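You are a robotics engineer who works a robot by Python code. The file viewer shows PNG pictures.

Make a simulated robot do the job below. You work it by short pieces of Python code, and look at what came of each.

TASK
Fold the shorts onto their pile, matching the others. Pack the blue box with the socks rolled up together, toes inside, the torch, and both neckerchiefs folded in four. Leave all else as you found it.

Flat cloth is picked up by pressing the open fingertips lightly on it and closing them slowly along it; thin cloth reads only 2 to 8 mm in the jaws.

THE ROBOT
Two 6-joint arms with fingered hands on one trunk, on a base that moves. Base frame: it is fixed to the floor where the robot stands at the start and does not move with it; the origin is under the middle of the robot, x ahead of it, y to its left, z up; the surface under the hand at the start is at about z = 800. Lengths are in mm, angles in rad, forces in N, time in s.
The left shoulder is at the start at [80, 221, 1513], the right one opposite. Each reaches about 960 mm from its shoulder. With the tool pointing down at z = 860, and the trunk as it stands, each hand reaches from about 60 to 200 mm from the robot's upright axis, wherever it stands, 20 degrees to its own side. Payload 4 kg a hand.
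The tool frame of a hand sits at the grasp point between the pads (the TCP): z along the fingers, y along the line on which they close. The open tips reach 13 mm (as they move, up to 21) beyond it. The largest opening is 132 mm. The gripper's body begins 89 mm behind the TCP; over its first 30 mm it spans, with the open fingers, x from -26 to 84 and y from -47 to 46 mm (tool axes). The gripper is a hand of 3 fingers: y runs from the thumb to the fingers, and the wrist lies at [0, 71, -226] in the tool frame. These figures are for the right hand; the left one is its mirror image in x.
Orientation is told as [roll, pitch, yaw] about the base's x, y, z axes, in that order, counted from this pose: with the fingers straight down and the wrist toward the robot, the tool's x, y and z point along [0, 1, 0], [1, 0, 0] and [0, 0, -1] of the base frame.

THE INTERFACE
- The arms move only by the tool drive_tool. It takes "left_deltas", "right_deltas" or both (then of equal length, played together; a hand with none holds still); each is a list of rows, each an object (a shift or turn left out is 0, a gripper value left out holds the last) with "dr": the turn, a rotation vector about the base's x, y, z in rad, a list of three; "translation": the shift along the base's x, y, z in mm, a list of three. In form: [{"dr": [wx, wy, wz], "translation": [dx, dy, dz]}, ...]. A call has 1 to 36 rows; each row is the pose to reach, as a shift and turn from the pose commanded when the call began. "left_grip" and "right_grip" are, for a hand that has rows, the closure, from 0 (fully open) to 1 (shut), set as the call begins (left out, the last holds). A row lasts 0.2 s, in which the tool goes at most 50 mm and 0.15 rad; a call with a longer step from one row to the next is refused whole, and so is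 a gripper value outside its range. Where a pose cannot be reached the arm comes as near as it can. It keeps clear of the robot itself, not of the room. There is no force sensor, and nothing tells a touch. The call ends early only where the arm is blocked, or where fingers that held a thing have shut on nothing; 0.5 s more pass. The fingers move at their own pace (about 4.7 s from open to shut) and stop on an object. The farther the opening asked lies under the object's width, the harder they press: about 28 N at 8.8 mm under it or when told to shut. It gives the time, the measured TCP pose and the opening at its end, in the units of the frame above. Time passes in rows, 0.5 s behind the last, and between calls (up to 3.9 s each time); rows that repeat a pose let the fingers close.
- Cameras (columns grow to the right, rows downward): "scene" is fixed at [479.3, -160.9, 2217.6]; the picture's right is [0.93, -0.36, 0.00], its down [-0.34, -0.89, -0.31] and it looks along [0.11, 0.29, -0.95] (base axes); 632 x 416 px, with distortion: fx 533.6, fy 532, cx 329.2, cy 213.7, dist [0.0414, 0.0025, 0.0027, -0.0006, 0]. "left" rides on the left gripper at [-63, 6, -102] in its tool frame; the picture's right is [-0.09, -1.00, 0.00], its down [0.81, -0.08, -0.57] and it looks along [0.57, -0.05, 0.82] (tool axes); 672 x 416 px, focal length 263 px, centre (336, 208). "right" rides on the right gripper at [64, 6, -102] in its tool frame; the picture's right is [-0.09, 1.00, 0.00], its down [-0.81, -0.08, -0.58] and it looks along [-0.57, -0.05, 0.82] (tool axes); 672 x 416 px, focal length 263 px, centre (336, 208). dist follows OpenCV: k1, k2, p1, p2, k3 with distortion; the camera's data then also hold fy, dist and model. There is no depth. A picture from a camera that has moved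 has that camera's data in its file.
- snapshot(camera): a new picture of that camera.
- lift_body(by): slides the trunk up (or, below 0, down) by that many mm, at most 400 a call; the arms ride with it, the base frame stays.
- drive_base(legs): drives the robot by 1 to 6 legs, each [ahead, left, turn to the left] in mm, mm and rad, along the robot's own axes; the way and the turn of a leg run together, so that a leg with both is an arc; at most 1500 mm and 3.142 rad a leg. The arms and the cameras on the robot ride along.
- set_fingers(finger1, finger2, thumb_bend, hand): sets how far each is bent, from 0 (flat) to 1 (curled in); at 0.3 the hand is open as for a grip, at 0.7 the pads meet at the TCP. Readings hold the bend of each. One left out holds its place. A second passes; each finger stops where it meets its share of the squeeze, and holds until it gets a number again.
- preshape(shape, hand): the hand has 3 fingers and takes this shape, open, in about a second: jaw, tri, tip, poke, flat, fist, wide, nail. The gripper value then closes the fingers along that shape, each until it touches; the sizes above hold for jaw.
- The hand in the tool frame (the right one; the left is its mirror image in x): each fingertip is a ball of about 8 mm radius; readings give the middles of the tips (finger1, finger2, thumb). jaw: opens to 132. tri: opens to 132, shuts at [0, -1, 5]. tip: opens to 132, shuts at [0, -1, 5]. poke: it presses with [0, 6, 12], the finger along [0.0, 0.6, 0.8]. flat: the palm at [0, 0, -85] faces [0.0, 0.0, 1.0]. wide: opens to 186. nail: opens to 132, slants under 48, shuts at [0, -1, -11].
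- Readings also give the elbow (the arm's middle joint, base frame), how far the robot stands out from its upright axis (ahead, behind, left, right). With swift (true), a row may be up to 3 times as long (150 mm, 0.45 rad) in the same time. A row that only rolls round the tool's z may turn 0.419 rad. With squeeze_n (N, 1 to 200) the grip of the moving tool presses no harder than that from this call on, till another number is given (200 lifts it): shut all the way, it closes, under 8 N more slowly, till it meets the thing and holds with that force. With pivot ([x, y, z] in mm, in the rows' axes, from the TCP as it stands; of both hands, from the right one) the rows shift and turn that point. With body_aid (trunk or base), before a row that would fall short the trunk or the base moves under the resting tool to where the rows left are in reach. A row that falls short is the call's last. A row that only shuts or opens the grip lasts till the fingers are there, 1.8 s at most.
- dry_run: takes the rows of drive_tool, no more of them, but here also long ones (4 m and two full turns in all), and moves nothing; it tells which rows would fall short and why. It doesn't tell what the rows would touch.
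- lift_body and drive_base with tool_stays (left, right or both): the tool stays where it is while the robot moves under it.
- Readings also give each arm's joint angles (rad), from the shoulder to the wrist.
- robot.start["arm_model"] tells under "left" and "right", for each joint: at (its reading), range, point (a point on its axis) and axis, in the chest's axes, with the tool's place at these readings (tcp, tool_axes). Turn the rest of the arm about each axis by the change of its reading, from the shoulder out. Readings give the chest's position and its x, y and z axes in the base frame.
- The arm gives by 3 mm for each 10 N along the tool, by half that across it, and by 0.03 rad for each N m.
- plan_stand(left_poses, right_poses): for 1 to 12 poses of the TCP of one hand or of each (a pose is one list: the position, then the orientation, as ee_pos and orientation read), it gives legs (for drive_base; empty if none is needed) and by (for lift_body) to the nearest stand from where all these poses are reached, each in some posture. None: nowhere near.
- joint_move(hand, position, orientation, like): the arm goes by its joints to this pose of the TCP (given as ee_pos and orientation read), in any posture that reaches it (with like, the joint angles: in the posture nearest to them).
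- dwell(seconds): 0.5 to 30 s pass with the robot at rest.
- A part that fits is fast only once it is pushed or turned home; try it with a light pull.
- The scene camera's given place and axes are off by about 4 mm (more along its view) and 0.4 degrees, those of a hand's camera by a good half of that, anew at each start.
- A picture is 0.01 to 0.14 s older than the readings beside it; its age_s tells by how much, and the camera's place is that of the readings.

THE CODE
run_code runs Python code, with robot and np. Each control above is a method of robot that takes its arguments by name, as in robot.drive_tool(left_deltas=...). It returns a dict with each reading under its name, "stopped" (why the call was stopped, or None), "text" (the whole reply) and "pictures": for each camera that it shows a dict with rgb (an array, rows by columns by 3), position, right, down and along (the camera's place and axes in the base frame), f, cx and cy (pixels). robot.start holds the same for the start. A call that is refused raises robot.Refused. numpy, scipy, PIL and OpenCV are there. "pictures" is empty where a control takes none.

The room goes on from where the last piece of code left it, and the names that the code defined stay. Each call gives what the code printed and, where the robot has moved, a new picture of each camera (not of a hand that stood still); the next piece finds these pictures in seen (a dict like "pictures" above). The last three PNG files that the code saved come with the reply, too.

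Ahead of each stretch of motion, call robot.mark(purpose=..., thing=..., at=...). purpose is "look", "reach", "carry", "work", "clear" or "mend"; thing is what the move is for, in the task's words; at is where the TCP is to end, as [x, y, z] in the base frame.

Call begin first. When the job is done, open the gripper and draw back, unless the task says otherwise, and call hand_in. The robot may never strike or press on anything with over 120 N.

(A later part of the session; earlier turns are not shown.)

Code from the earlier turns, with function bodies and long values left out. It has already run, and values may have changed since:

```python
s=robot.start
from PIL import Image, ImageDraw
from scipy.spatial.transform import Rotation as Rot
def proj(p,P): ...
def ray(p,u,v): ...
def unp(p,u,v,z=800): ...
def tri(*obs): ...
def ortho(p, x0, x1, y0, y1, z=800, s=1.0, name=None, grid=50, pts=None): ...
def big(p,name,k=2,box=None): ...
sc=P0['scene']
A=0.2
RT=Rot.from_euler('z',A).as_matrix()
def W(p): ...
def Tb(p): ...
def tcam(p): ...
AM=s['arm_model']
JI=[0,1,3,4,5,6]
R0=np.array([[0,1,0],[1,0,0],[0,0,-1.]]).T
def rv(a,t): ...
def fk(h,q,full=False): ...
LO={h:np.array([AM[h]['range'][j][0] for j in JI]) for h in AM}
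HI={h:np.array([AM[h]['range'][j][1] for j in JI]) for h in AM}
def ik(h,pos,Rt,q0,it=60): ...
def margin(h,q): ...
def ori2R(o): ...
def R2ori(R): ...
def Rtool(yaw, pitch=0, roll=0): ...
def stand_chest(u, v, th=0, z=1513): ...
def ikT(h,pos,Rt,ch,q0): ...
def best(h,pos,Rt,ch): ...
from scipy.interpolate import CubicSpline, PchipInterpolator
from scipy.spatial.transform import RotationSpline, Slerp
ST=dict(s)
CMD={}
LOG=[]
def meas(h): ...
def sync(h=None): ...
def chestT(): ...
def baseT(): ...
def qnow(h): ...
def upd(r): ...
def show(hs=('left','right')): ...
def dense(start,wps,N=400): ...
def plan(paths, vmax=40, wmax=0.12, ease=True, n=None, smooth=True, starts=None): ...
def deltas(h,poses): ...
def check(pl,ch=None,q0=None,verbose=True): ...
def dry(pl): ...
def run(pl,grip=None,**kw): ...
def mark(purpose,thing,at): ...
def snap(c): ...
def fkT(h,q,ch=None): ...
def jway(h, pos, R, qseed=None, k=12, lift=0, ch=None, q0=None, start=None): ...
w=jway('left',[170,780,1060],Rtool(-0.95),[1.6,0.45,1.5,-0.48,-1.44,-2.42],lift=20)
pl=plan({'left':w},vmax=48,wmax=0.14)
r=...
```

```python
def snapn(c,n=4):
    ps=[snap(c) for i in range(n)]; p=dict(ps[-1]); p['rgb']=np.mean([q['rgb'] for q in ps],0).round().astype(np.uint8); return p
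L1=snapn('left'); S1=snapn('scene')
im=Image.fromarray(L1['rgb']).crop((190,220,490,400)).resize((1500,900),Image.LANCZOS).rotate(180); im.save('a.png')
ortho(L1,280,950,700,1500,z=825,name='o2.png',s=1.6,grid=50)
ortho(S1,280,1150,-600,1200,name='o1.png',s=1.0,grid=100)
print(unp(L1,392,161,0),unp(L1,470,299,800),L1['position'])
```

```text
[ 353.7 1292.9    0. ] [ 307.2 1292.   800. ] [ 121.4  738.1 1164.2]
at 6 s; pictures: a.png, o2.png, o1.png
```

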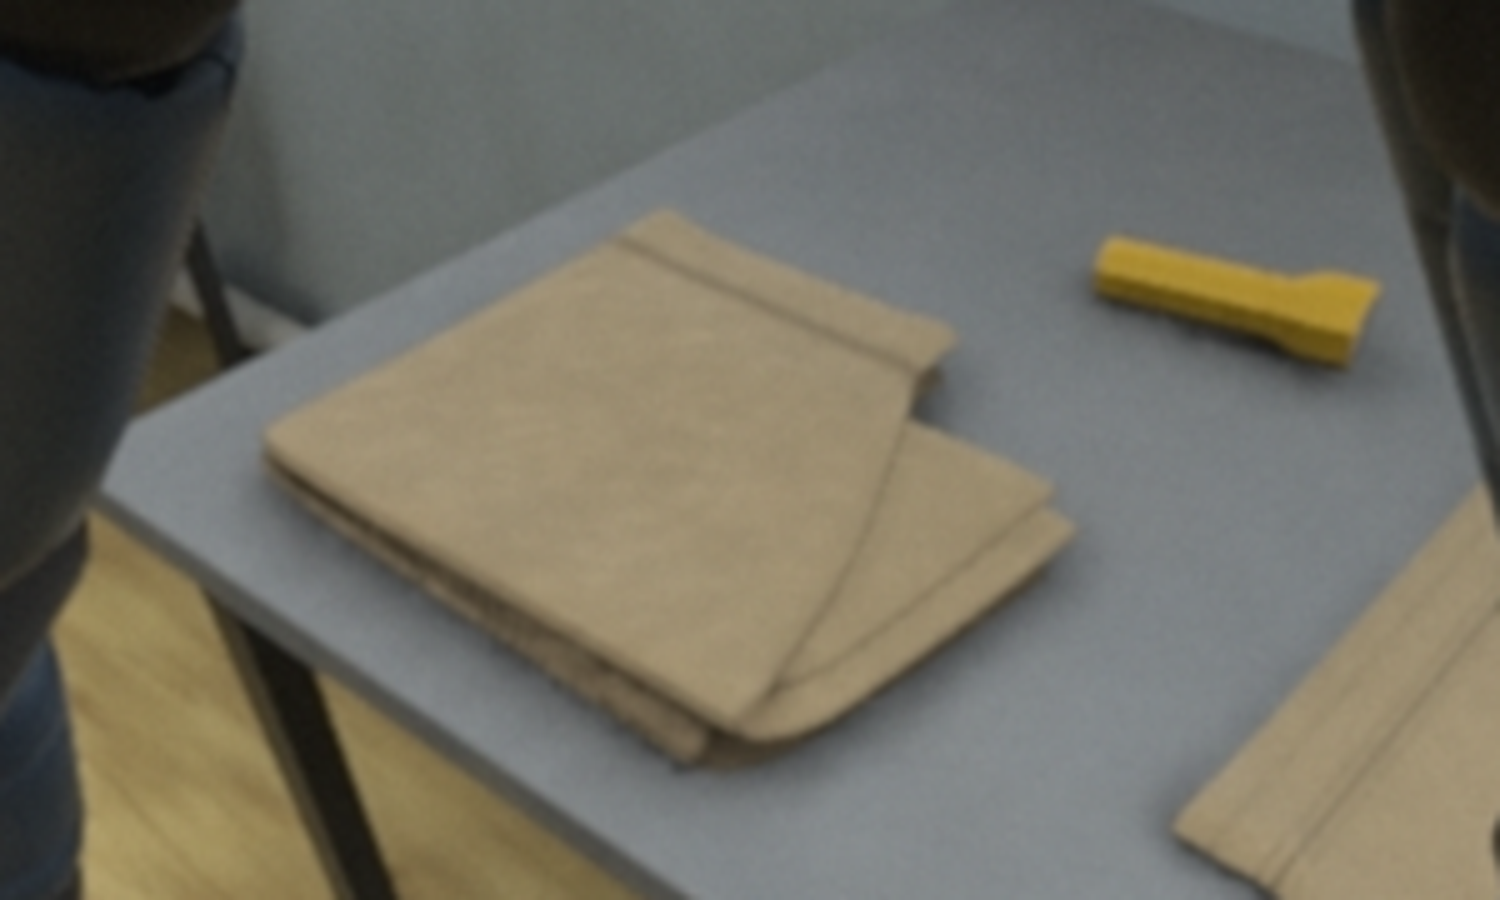

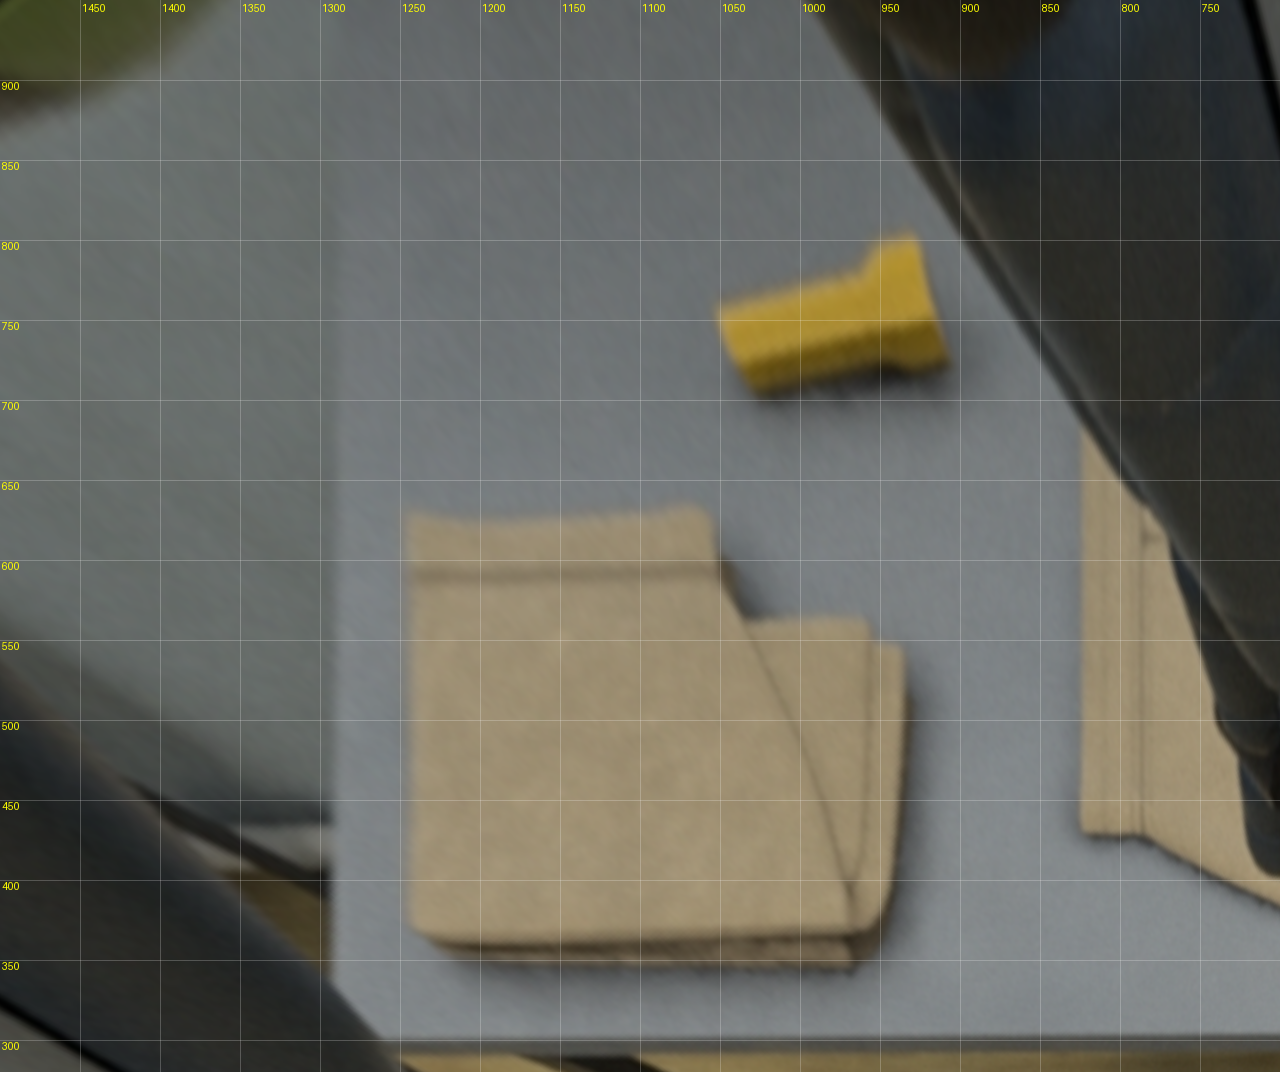

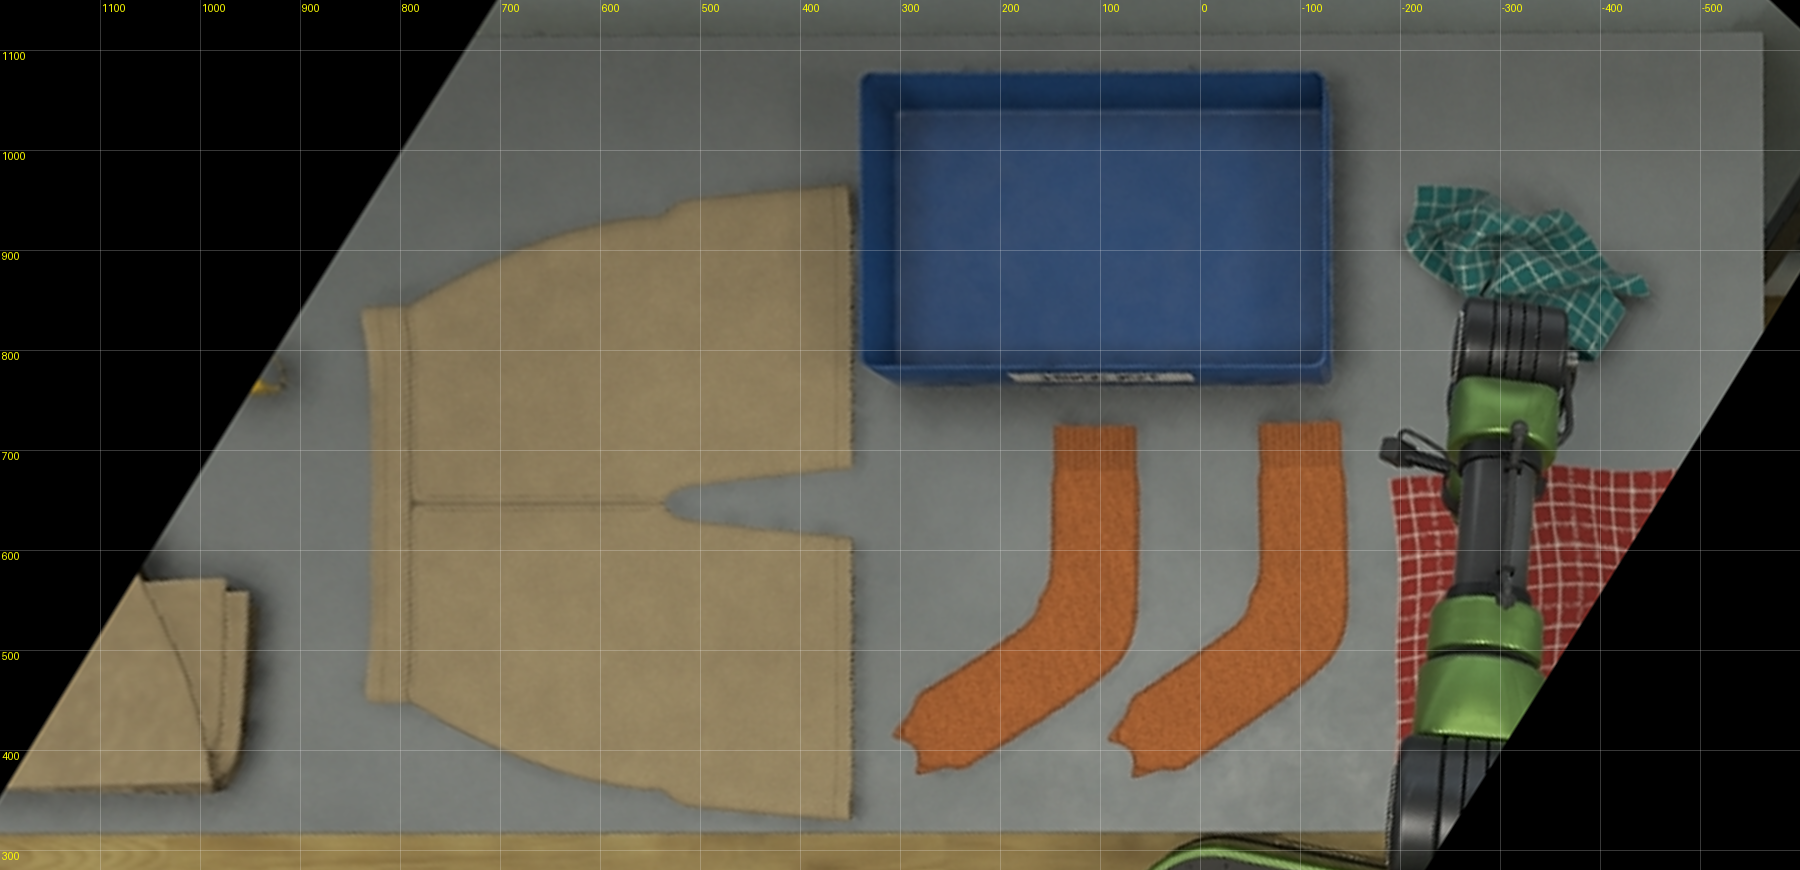

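```python
R1=snapn('right',6)
big(R1,'a.png',5,(470,0,672,200))
big(S1,'b.png',6,(190,190,420,350))
ortho(L1,280,750,400,900,z=800,name='o2.png',s=2,grid=50)
print('wall left',unp(L1,566,328,0),unp(L1,671,285,0))
print('green',unp(R1,277,337,750),unp(R1,277,337,800),unp(R1,660,272,750),unp(R1,305,332,0),unp(R1,310,288,0))
```

```text
wall left [ 429.  3410.5    0. ] [-262.3 3411.9    0. ]
green [ 319.  -775.4  750. ] [ 365.8 -693.7  800. ] [1121.8 -768.6  750. ] [ -148.1 -1996.      0. ] [   68.8 -1513.2     0. ]
at 6 s; pictures: a.png, b.png, o2.png
```

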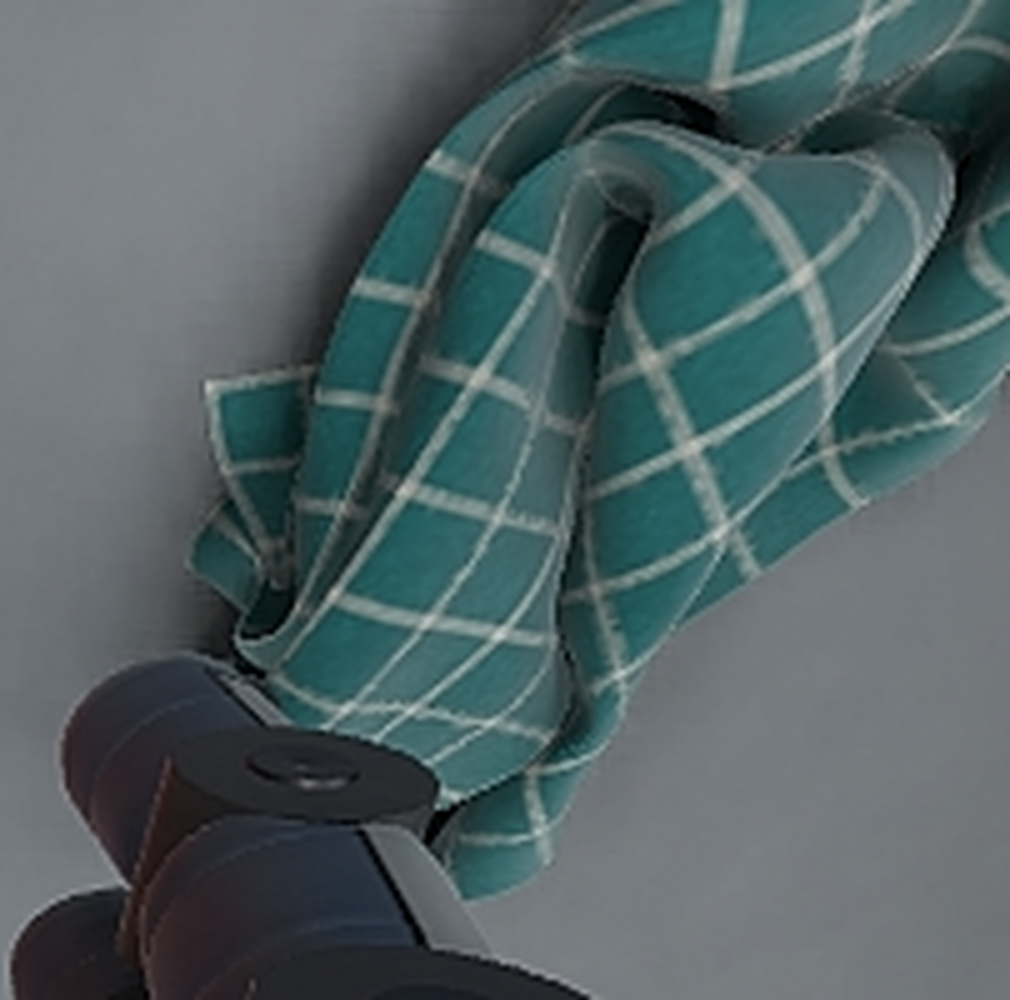

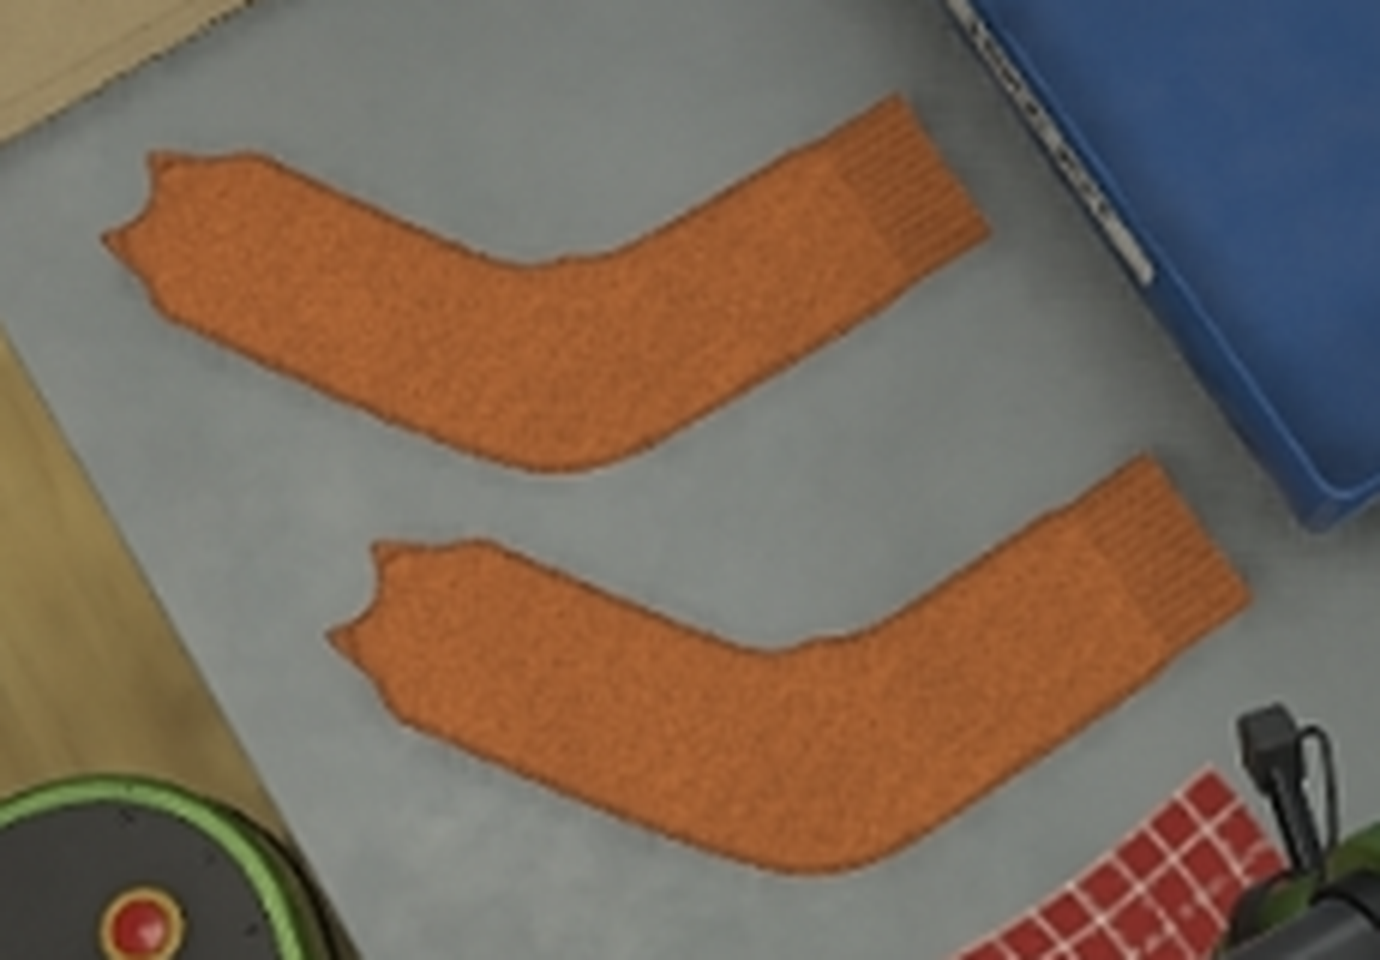

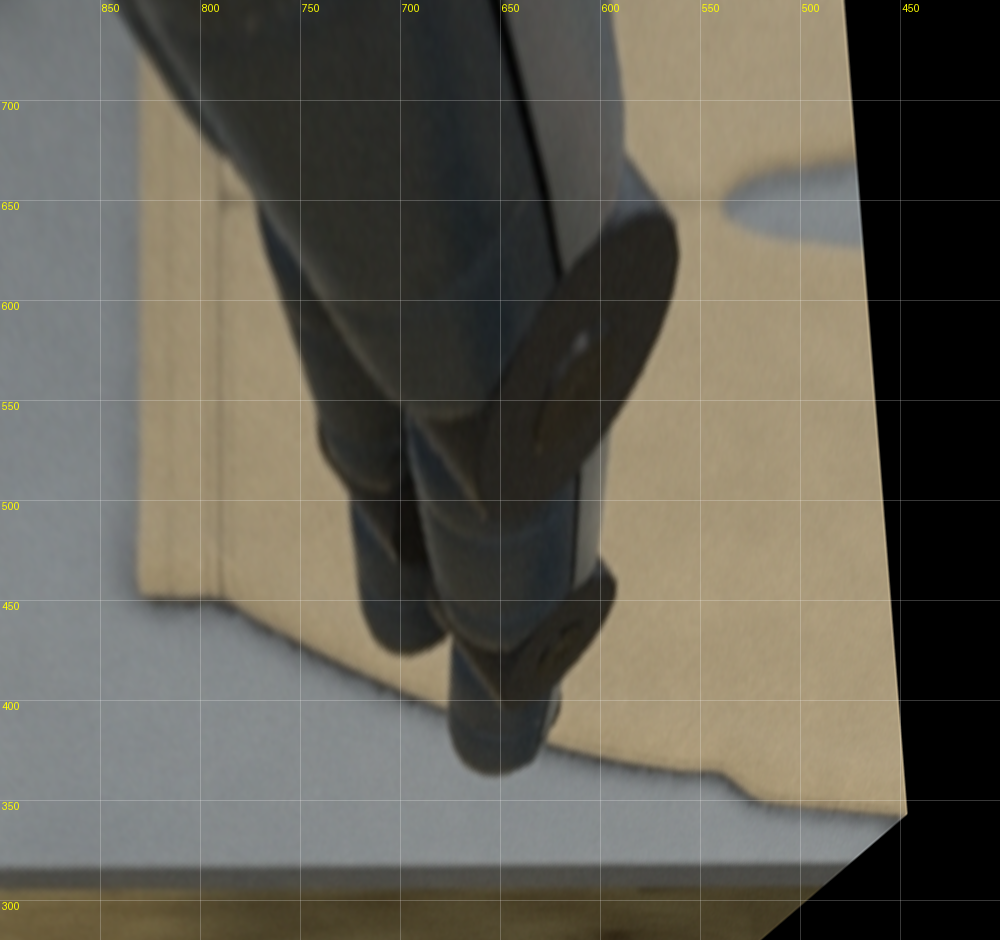

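```python
def Ry(a): return Rot.from_euler('y',a).as_matrix()
def Rx(a): return Rot.from_euler('x',a).as_matrix()
def Rz(a): return Rot.from_euler('z',a).as_matrix()
ortho(tcam(seen['scene']) if False else S1,300,1000,300,880,z=802,name='o1.png',s=1.8,grid=50)
res=[]
for ub in(200,240,280):
  for zc in(1300,1350,1400,1450):
    for yR in(-0.8,-1.0,-1.2):
      ch=stand_chest(ub,580,0,zc); ch2=stand_chest(ub-260,580,0,zc)
      a=best('right',[935,385,818],Rtool(yR),ch)[0]; b=best('left',[812,800,818],Rtool(-yR),ch)[0]
      c=best('right',[375,385,850],Ry(-0.9)@Rtool(yR),ch2)[0]; d=best('left',[500,800,850],Ry(-0.9)@Rtool(-yR),ch2)[0]
      print(ub,zc,yR,np.round([a,b,c,d],2).tolist())
```

```text
200 1300 -0.8 [-9.0, -0.25, 0.2, 0.33]
200 1300 -1.0 [-9.0, -0.17, 0.21, 0.41]
200 1300 -1.2 [-9.0, -0.07, 0.22, 0.5]
200 1350 -0.8 [-9.0, -0.13, 0.33, 0.46]
200 1350 -1.0 [-9.0, -0.06, 0.34, 0.53]
200 1350 -1.2 [-9.0, 0.04, 0.36, 0.61]
200 1400 -0.8 [-9.0, 0.01, 0.47, 0.58]
200 1400 -1.0 [-9.0, 0.08, 0.49, 0.64]
200 1400 -1.2 [-9.0, 0.16, 0.51, 0.72]
200 1450 -0.8 [-9.0, 0.2, 0.63, 0.71]
200 1450 -1.0 [-9.0, 0.24, 0.65, 0.76]
200 1450 -1.2 [-9.0, 0.31, 0.67, 0.82]
240 1300 -0.8 [0.02, -0.32, 0.12, 0.32]
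240 1300 -1.0 [0.06, -0.23, 0.14, 0.4]
240 1300 -1.2 [0.13, -0.13, 0.16, 0.4]
240 1350 -0.8 [-9.0, -0.21, 0.26, 0.45]
240 1350 -1.0 [0.27, -0.12, 0.28, 0.52]
240 1350 -1.2 [0.28, -0.02, 0.3, 0.53]
240 1400 -0.8 [-9.0, -0.08, 0.41, 0.58]
240 1400 -1.0 [-9.0, 0.0, 0.43, 0.64]
240 1400 -1.2 [-9.0, 0.09, 0.45, 0.67]
240 1450 -0.8 [-9.0, 0.07, 0.57, 0.7]
240 1450 -1.0 [-9.0, 0.14, 0.59, 0.75]
240 1450 -1.2 [-9.0, 0.22, 0.58, 0.81]
280 1300 -0.8 [-0.14, -0.37, 0.07, 0.3]
280 1300 -1.0 [-0.06, -0.28, 0.09, 0.31]
280 1300 -1.2 [0.03, -0.17, 0.11, 0.32]
280 1350 -0.8 [-0.0, -0.26, 0.21, 0.42]
280 1350 -1.0 [0.06, -0.17, 0.23, 0.43]
280 1350 -1.2 [0.14, -0.07, 0.25, 0.45]
280 1400 -0.8 [0.21, -0.14, 0.36, 0.56]
280 1400 -1.0 [0.23, -0.05, 0.38, 0.58]
280 1400 -1.2 [0.28, 0.04, 0.41, 0.6]
280 1450 -0.8 [-9.0, -0.0, 0.49, 0.71]
280 1450 -1.0 [-9.0, 0.07, 0.49, 0.73]
280 1450 -1.2 [-9.0, 0.16, 0.48, 0.76]
at 6 s; pictures: o1.png
```

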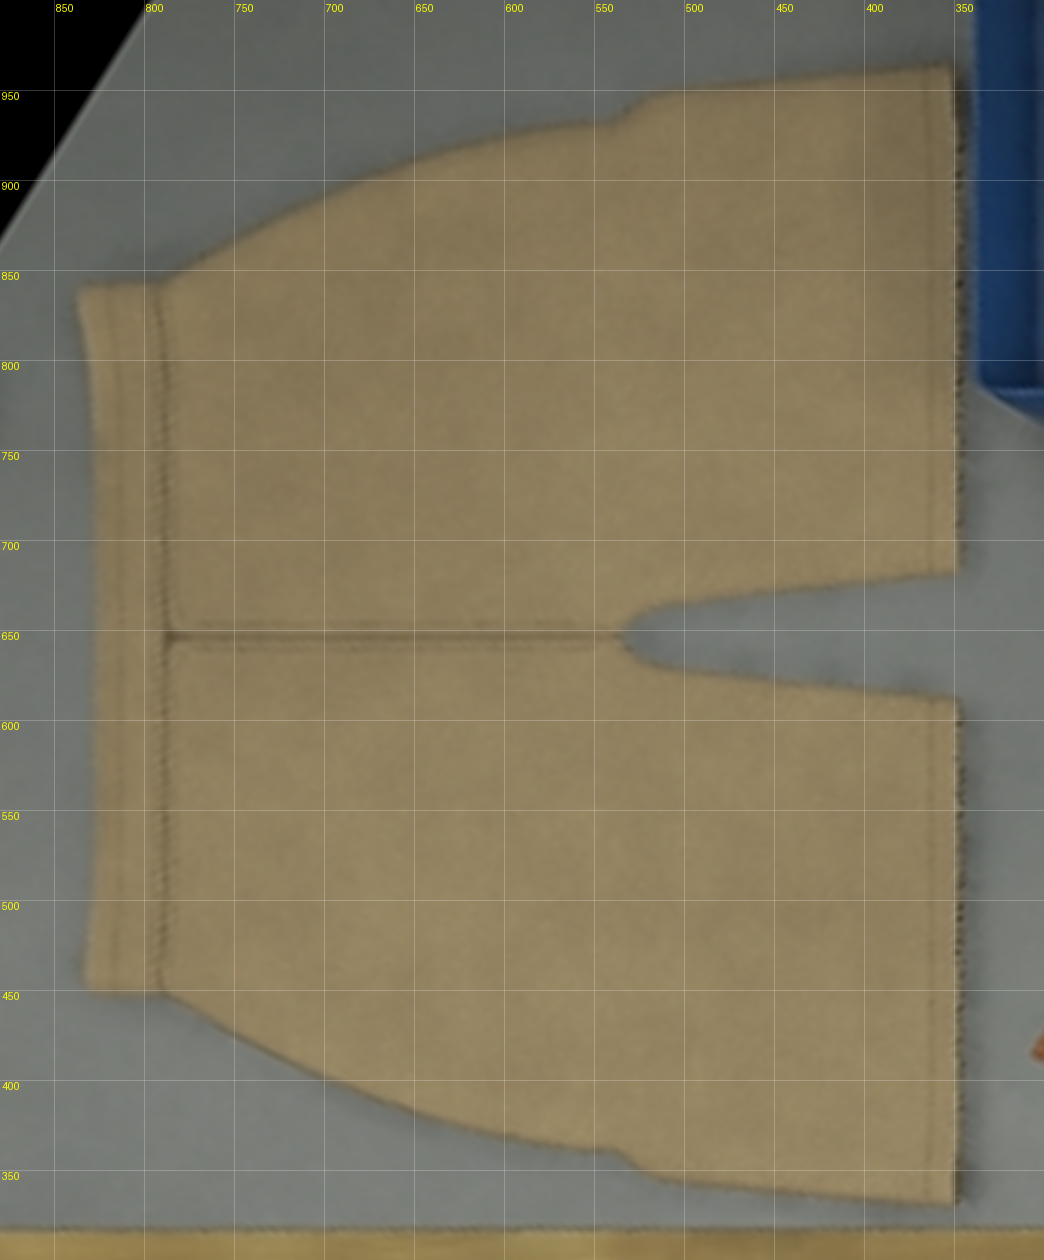

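```python
for z in(0,200,400,600,750): print(z,proj(L1,[354,367,z]),proj(L1,[500,600,z]))
im=np.clip((L1['rgb'].astype(float)/255)**0.6*255,0,255).astype(np.uint8); Image.fromarray(im).resize((1344,832)).save('a.png')
def unit(a): return np.array([np.cos(a),np.sin(a),0.])
yR,yL=2.45,-2.45     # thumb toward the corner
CR=np.array([963,349,0.]); CL=np.array([842,835,0.])
GR=CR+unit(yR)*46+[0,0,820]; GL=CL+unit(yL)*46+[0,0,820]
print(GR,GL)
for ub,zc in((200,1400),(220,1420),(180,1380)):
    ch=stand_chest(ub,590,0,zc); ch2=stand_chest(ub-250,590,0,zc)
    for h,G,y,E in(('right',GR,yR,[380,385,850]),('left',GL,yL,[500,800,850])):
        print(ub,zc,h,[(round(m,2),None if q is None else q.round(2).tolist()) for m,q in (best(h,G,Rtool(y),ch),best(h,G+[0,0,110],Rtool(y),ch),best(h,E,Ry(-0.8)@Rtool(y),ch2))])
```

```text
0 [211.8   1.5] [249.3  83.6]
200 [184.7  -3.4] [233.6  94.4]
400 [142.6 -11.2] [210.9 109.9]
600 [ 68.1 -25. ] [175.3 134.3]
750 [-41.  -45.1] [131.7 164.1]
[927.6 378.3 820. ] [806.6 805.7 820. ]
200 1400 right [(0.76, [-0.09, 0.65, 0.8, -0.57, -0.99, -2.15]), (0.66, [-0.09, 0.63, 1.16, -0.49, -1.29, -2.34]), (0.58, [-0.39, -0.57, 1.97, -1.49, -0.8, -1.02])]
200 1400 left [(0.73, [-0.11, 0.24, 1.44, -0.52, -1.2, -2.27]), (0.54, [-0.11, 0.29, 1.7, -0.48, -1.47, -2.42]), (0.79, [-0.21, -0.28, 1.78, -1.36, -0.64, -1.22])]
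220 1420 right [(0.82, [-0.09, 0.58, 0.85, -0.58, -0.99, -2.14]), (0.67, [-0.09, 0.56, 1.22, -0.49, -1.28, -2.34]), (0.55, [-0.44, -0.6, 1.92, -1.55, -0.85, -0.91])]
220 1420 left [(0.76, [-0.11, 0.19, 1.45, -0.53, -1.17, -2.25]), (0.56, [-0.11, 0.22, 1.73, -0.49, -1.44, -2.4]), (0.81, [-0.23, -0.32, 1.75, -1.45, -0.65, -1.1])]
180 1380 right [(0.69, [-0.09, 0.73, 0.72, -0.57, -0.99, -2.16]), (0.65, [-0.09, 0.7, 1.09, -0.49, -1.29, -2.35]), (0.55, [-0.35, -0.54, 2.01, -1.41, -0.77, -1.14])]
180 1380 left [(0.71, [-0.1, 0.3, 1.41, -0.51, -1.23, -2.29]), (0.51, [-0.1, 0.36, 1.66, -0.48, -1.5, -2.44]), (0.76, [-0.19, -0.23, 1.8, -1.27, -0.65, -1.33])]
at 6 s; pictures: a.png
```

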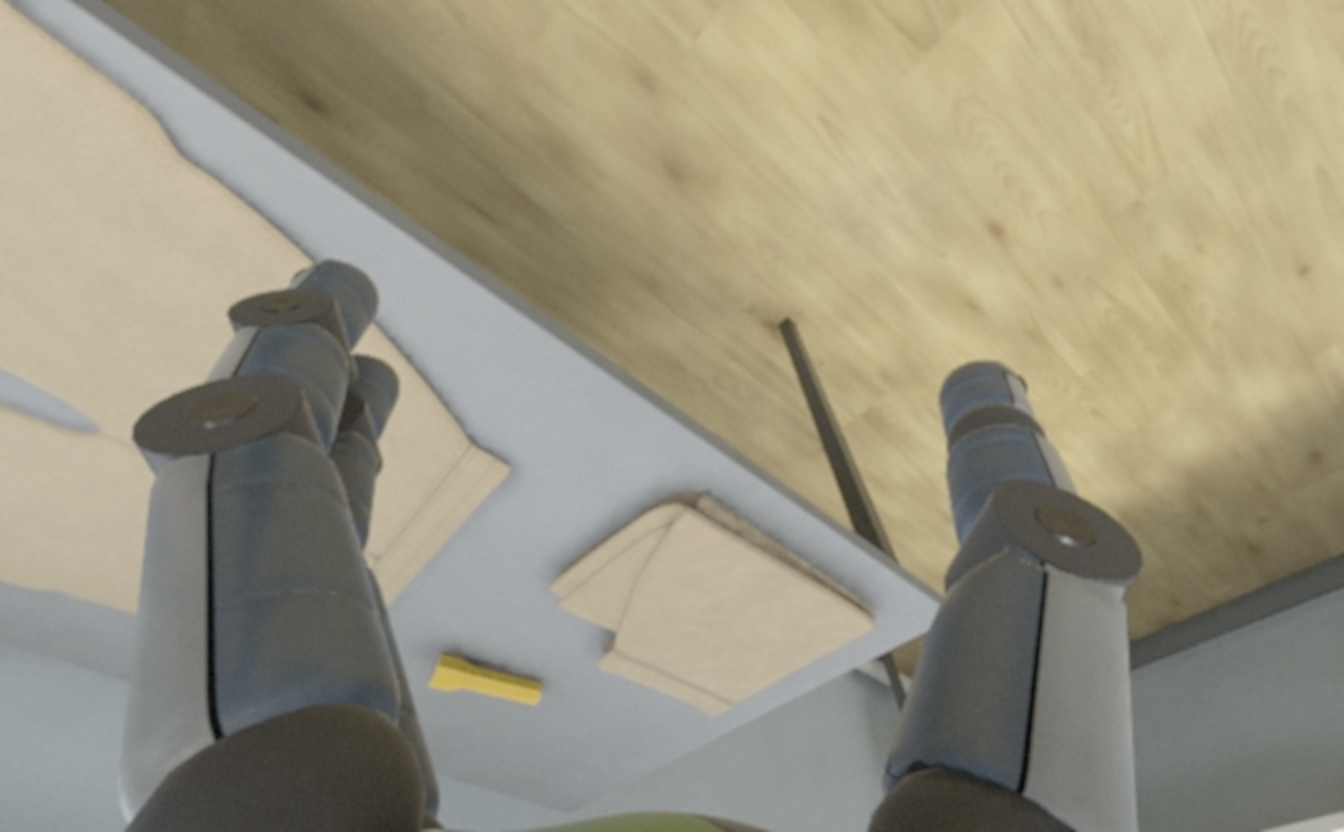

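```python
def drive_to(u,v,th,via=(),**kw):
    b=baseT(); legs=[]
    for t in list(via)+[(u,v,th)]:
        d=np.array(t[:2])-b[:2]; dth=t[2]-b[2]
        # a leg with way and turn is an arc: constant twist in the robot's own axes
        c,s_=np.cos(b[2]),np.sin(b[2]); dl=np.array([c*d[0]+s_*d[1],-s_*d[0]+c*d[1]])
        if abs(dth)>1e-4:
            V=np.array([[np.sin(dth),-(1-np.cos(dth))],[1-np.cos(dth),np.sin(dth)]])/dth; dl=np.linalg.solve(V,dl)
        legs.append([round(float(dl[0]),1),round(float(dl[1]),1),round(float(dth),4)]); b=np.array(t,float)
    r=upd(robot.drive_base(legs=legs,**kw)); sync(); return r
def trunk_to(z,**kw):
    r=upd(robot.lift_body(by=float(round(z-ST['chest position'][2],1)),**kw)); sync(); return r
def rel(h,pos,R,chf):
    # the pose now that will be (pos,R) once the chest stands at chf
    c,Rc=chestT(); return c+Rc@chf[1].T@(np.asarray(pos,float)-chf[0]),Rc@chf[1].T@R
chf=stand_chest(200,590,0,1400)
pr=rel('right',GR+[0,0,110],Rtool(yR),chf); pL=rel('left',GL+[0,0,110],Rtool(yL),chf)
wr=jway('right',*pr,[-0.09,0.63,1.16,-0.49,-1.29,-2.34]); wl=jway('left',*pL,[-0.11,0.29,1.7,-0.48,-1.47,-2.42])
print(np.array([np.r_[a[0],b[0]] for a,b in zip(wl,wr)]))
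pl=plan({'left':wl,'right':wr},vmax=48,wmax=0.14); check(pl)
def dryok(pl):
    r=robot.dry_run(**{h+'_deltas':deltas(h,p[:36]) for h,p in pl.items()}); ok='would fall short' not in r['text']
    if not ok: print(r['text'])
    return ok
if dryok(pl):
    mark('reach','shorts',GR+[0,0,110]); r=run(pl,grip={'left':0.58,'right':0.58}); show(); print(ST['left_fingertips'],ST['right_fingertips'],ST['left_bend'])
    if not r['stopped']:
        r=drive_to(200,590,0); print(r['text'][:200]); show()
```

```text
[[ 250.   762.9 1058.4  640.9 -271.9  991. ]
 [ 326.1  734.8 1056.8  660.  -267.5  991.1]
 [ 396.9  696.5 1055.3  674.5 -263.7  993.6]
 [ 461.   649.  1053.8  684.5 -261.1  997.4]
 [ 517.3  593.3 1052.4  690.2 -260.4 1001.8]
 [ 564.7  530.7 1051.1  692.  -262.3 1006.3]
 [ 602.4  462.6 1049.8  690.7 -267.6 1010.6]
 [ 629.8  390.5 1048.5  687.1 -276.5 1014.9]
 [ 646.6  315.9 1047.3  682.2 -289.4 1019.7]
 [ 652.6  240.3 1046.2  676.7 -306.3 1025.6]
 [ 647.8  165.3 1045.1  671.3 -326.8 1033.7]
 [ 632.6   92.5 1044.   666.3 -350.4 1044.9]]
left rows 22 min margin 0.30 at 0 max dq 0.09 err 0.0000 q end [-0.11, 0.29, 1.7, -0.48, -1.47, -2.42] low elbow [ 257.5  159.  1165.2]
right rows 22 min margin 0.03 at 0 max dq 0.18 err 0.0142 q end [-0.09, 0.63, 1.16, -0.49, -1.29, -2.34] low elbow [ 281.6 -257.6 1232.6]
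left pos [ 631.4   91.8 1045.2] err [-1.2 -0.7  1.2] ori [0.0, 0.0, -2.65] w 54.9 q [-0.11, 0.27, 1.73, -0.48, -1.48, -2.43]
right pos [ 662.6 -350.2 1046.3] err [-3.7  0.1  1.4] ori [0.0, -0.0, 2.25] w 55.1 q [-0.09, 0.6, 1.23, -0.48, -1.32, -2.36]
t 11.5 base [-3.177, -0.07, -0.205] chest z 1513.3
[[-10.9, 34.8, 5.4], [12.4, 34.9, 5.3], [-0.1, -36.4, 4.2]] [[11.6, 35.1, 5.8], [-12.5, 34.6, 5.0], [-0.1, -36.6, 4.5]] [0.54, 0.54, 0.53]
t: 14.9
left_ee_pos: [619.1, 964.9, 1045.1]
left_orientation: [0.005, 0.0, -2.243]
left_gripper_width: 54.9
left_shape: jaw
left_bend: [0.54, 0.54, 0.53]
left_fingertips: [[-10.9, 34.8, 5.4], [12.4, 3
left pos [ 798.5  822.7 1045.1] err [0. 0. 0.] ori [0.01, 0.0, -2.44] w 54.9 q [-0.11, 0.27, 1.74, -0.48, -1.48, -2.43]
right pos [ 920.   396.5 1047.6] err [0. 0. 0.] ori [0.0, -0.0, 2.46] w 55.1 q [-0.09, 0.6, 1.23, -0.48, -1.32, -2.36]
t 14.9 base [199.62, 599.696, 0.012] chest z 1513.3
at 15 s; pictures: scene, right, left
```

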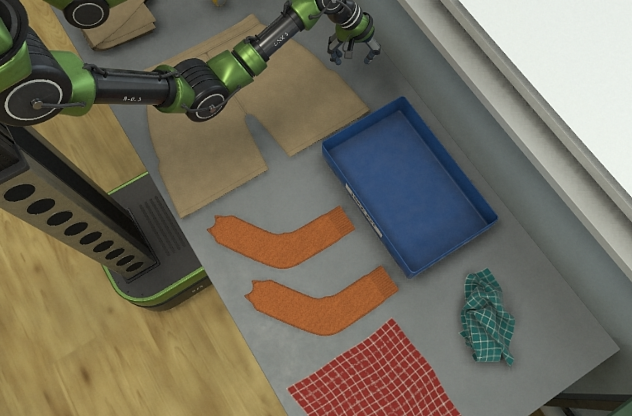

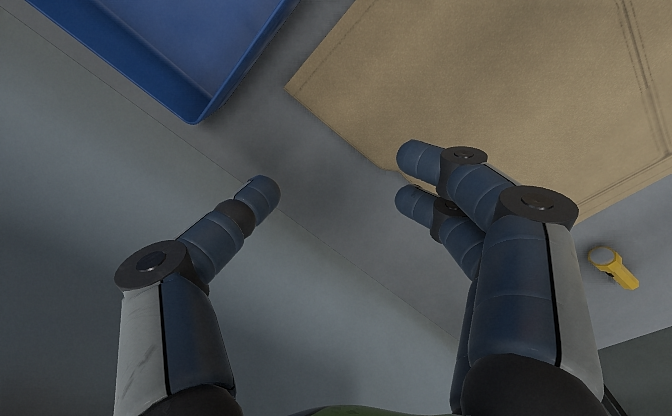

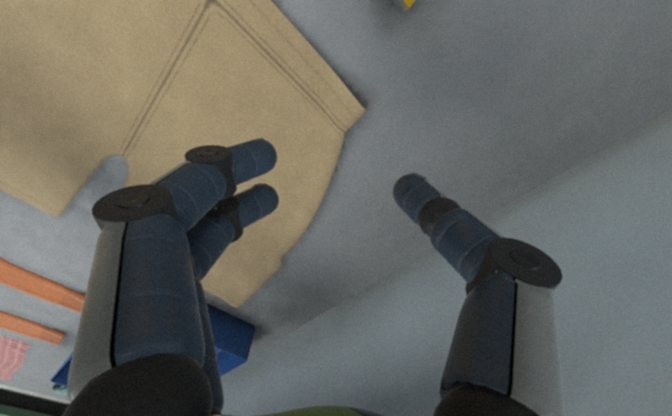

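```python
Ra=tcam(seen['right']); La=tcam(seen['left']); S2=snapn('scene')
mark('reach','shorts',GR+[0,0,110]); r=trunk_to(1400); show()
Rb=snapn('right'); Lb=snapn('left')
print(unp(Ra,285,88,802),unp(La,366,108,802))
ortho(Rb,800,1100,250,550,z=802,name='o1.png',s=3); ortho(Lb,700,1000,680,980,z=802,name='o2.png',s=3)
```

```text
left pos [798.1 819.7 933. ] err [0. 0. 0.] ori [0.0, 0.0, -2.44] w 54.9 q [-0.11, 0.27, 1.73, -0.48, -1.48, -2.43]
right pos [919.7 393.4 934.3] err [0. 0. 0.] ori [0.0, -0.0, 2.46] w 55.1 q [-0.09, 0.6, 1.23, -0.48, -1.32, -2.36]
t 16.9 base [200.672, 596.83, 0.007] chest z 1400.6
[964.5 353.1 802. ] [844.1 830.7 802. ]
at 17 s; pictures: scene, right, left, o1.png, o2.png
```

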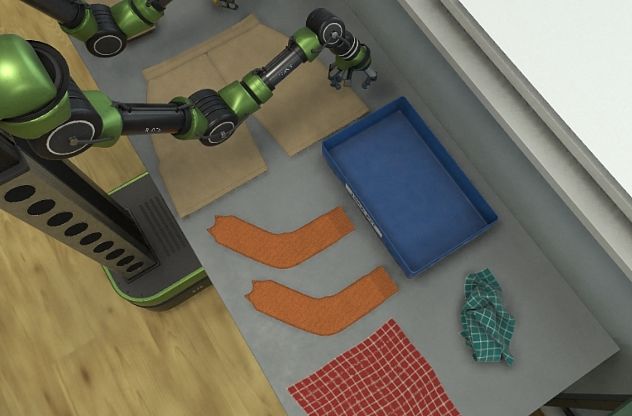

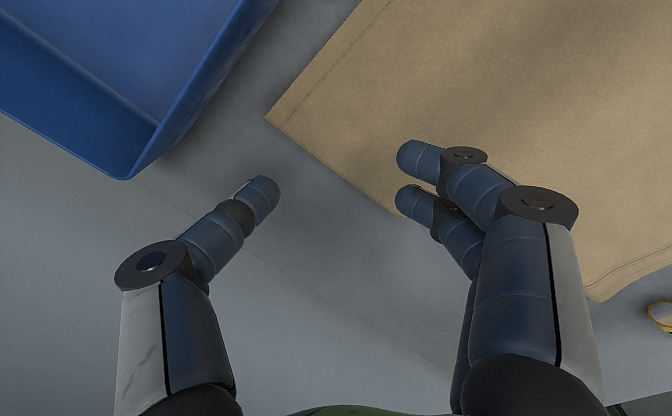

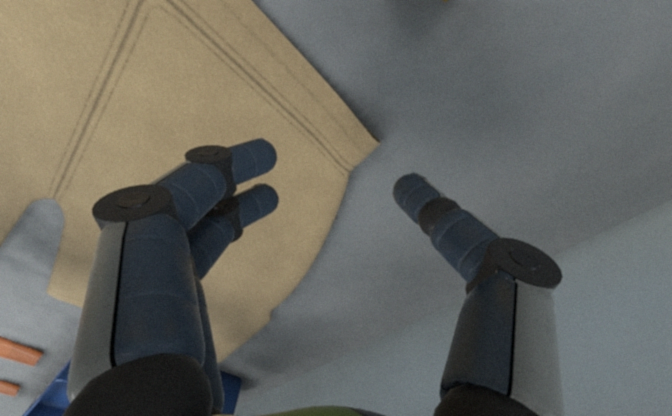

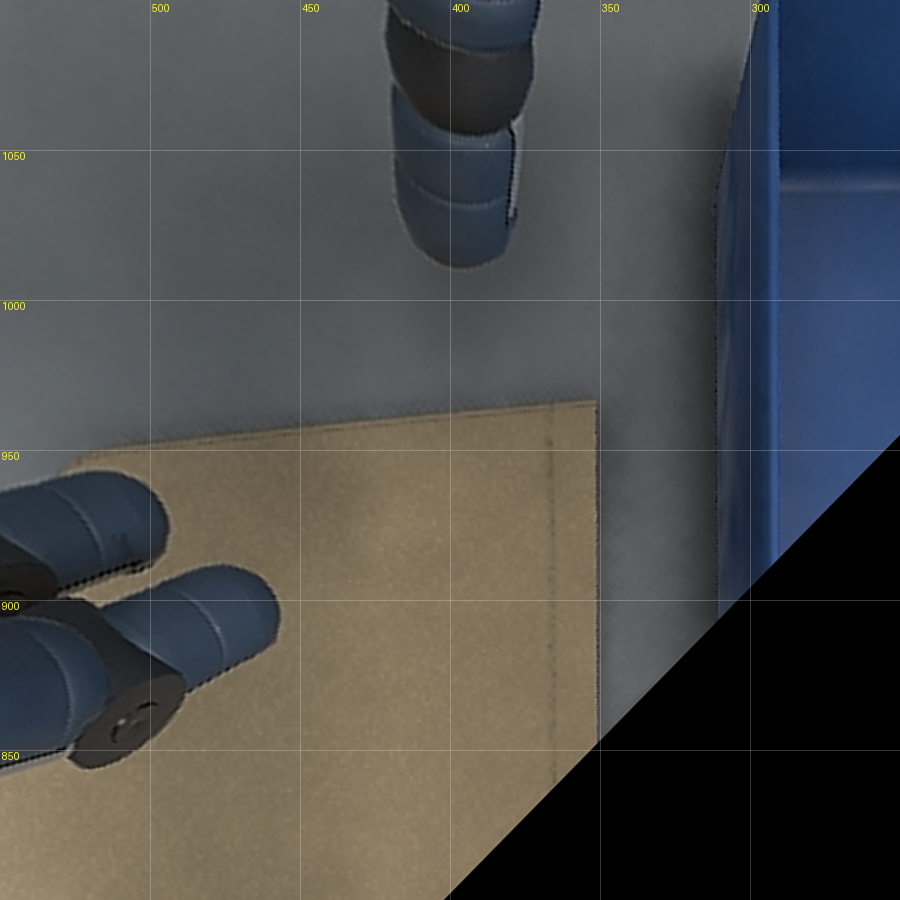

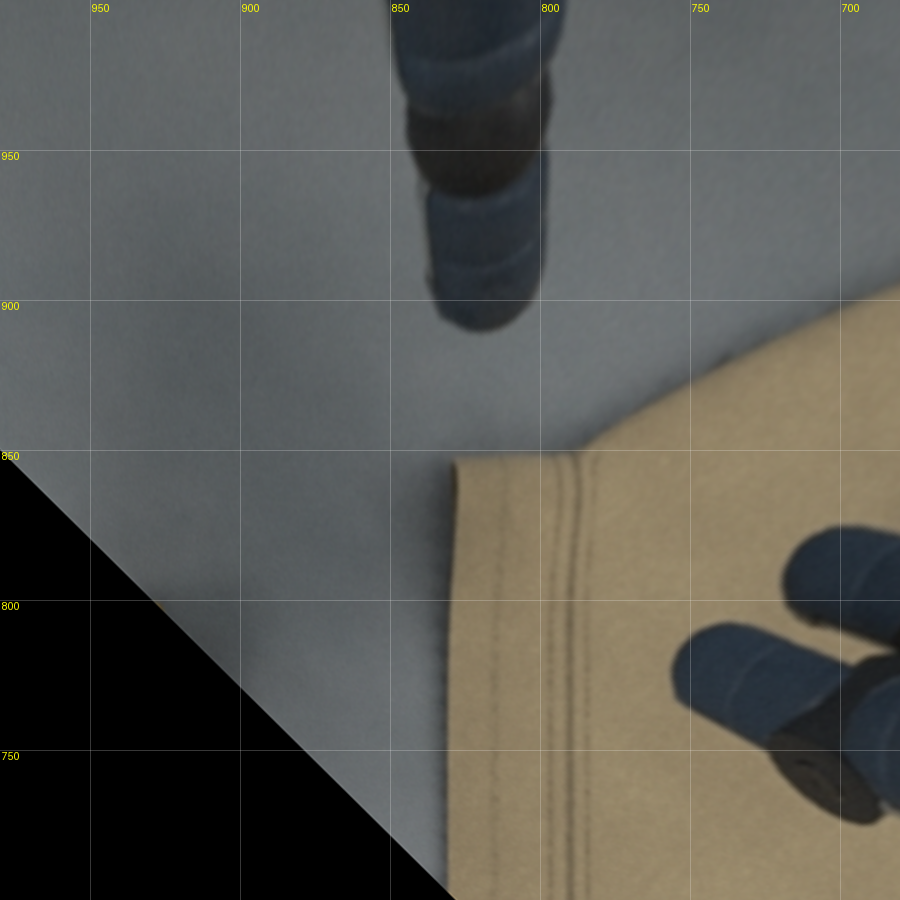

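```python
CR=np.array([964.5,351,0.]); CL=np.array([841,831,0.])
GR=CR+unit(yR)*48+[0,0,820]; GL=CL+unit(yL)*48+[0,0,820]
mark('reach','shorts',GR-[0,0,6])
pl=plan({'left':[(GL+[0,0,40],Rtool(yL)),(GL,Rtool(yL))],'right':[(GR+[0,0,40],Rtool(yR)),(GR,Rtool(yR))]},vmax=25)
r=run(pl); show()
def step(d,n=2,hs=None,**kw):
    return run({h:[(CMD[h][0]+np.array(d[h],float)*(i+1)/n,CMD[h][1]) for i in range(n)] for h in d},**kw)
r=step({'left':[0,0,-6],'right':[0,0,-6]}); show(); print(ST['left_fingertips'],ST['right_fingertips'])
```

```text
left pos [804.  800.  819.6] err [-0.1 -0.4 -0.4] ori [0.0, 0.0, -2.45] w 55.0 q [-0.15, 0.25, 1.44, -0.53, -1.21, -2.24]
right pos [928.3 382.1 819.5] err [ 0.8  0.5 -0.5] ori [0.0, 0.0, 2.45] w 55.1 q [-0.08, 0.64, 0.82, -0.57, -0.99, -2.16]
t 19.4 base [200.672, 596.83, 0.007] chest z 1400.6
left pos [804.2 800.2 816. ] err [ 0.2 -0.2  2. ] ori [0.0, 0.0, -2.45] w 55.2 q [-0.14, 0.25, 1.42, -0.53, -1.2, -2.24]
right pos [928.5 382.  816. ] err [1.  0.4 2. ] ori [0.0, 0.0, 2.45] w 55.4 q [-0.07, 0.65, 0.78, -0.57, -0.98, -2.15]
t 20.4 base [200.672, 596.83, 0.007] chest z 1400.8
[[-10.9, 34.8, 5.4], [12.4, 34.9, 5.3], [-0.1, -37.4, 4.2]] [[11.6, 35.1, 5.8], [-12.5, 34.6, 5.0], [-0.1, -36.6, 4.5]]
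at 20 s; pictures: scene, right, left
```

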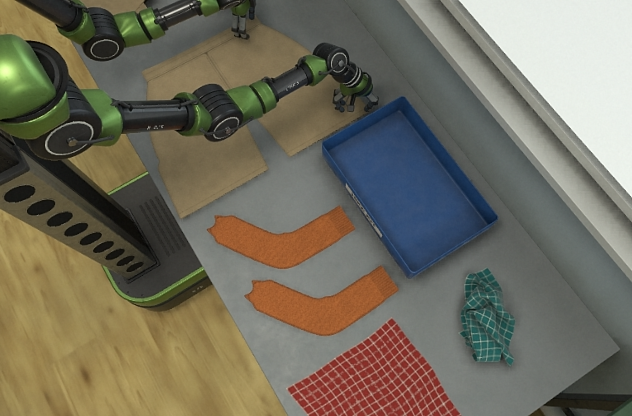

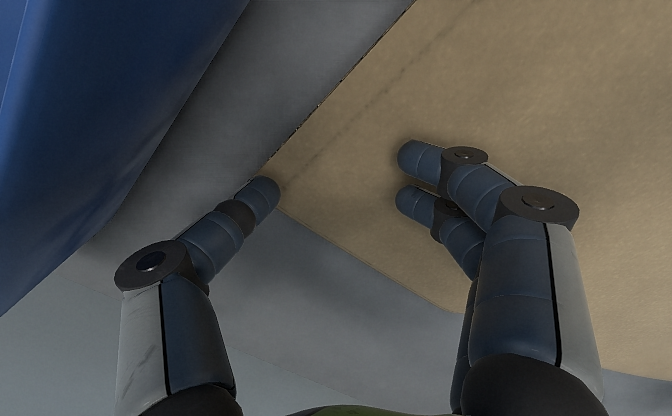

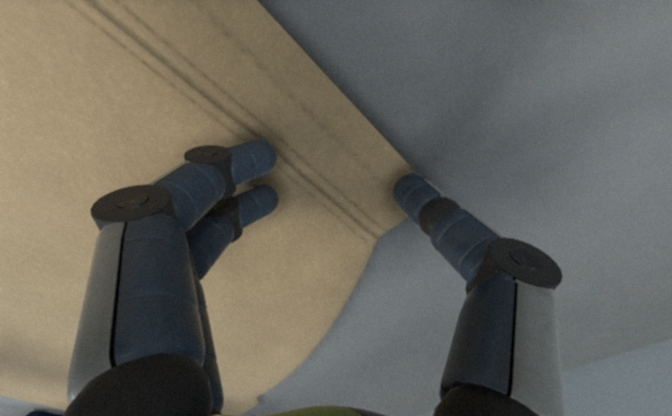

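```python
mark('reach','shorts',GR+unit(yR)*24-[0,0,6])
def closepath(h,d,n=9,hold=2):
    p,R=CMD[h]; return [(p+np.array(d,float)*min(1,(i+1)/n),R) for i in range(n+hold)]
r=run({'left':closepath('left',unit(yL)*23),'right':closepath('right',unit(yR)*23)},grip={'left':1,'right':1}); show(); print(ST['left_fingertips'],ST['right_fingertips'])
```

```text
left pos [786.9 785.  816.6] err [ 0.6 -0.7  2.6] ori [0.0, 0.0, -2.45] w 0.0 q [-0.18, 0.21, 1.47, -0.54, -1.23, -2.21]
right pos [910.7 397.6 816.8] err [0.9 1.3 2.8] ori [-0.0, 0.0, 2.45] w 0.0 q [-0.1, 0.58, 0.91, -0.57, -1.03, -2.15]
t 23.2 base [200.672, 596.83, 0.007] chest z 1400.6
[[-12.3, 11.0, 5.2], [11.6, 11.5, 5.3], [-0.8, -7.4, 5.3]] [[11.7, 10.1, 6.2], [-11.6, 9.8, 6.8], [-0.5, -8.4, 5.1]]
at 23 s; pictures: scene, right, left
```

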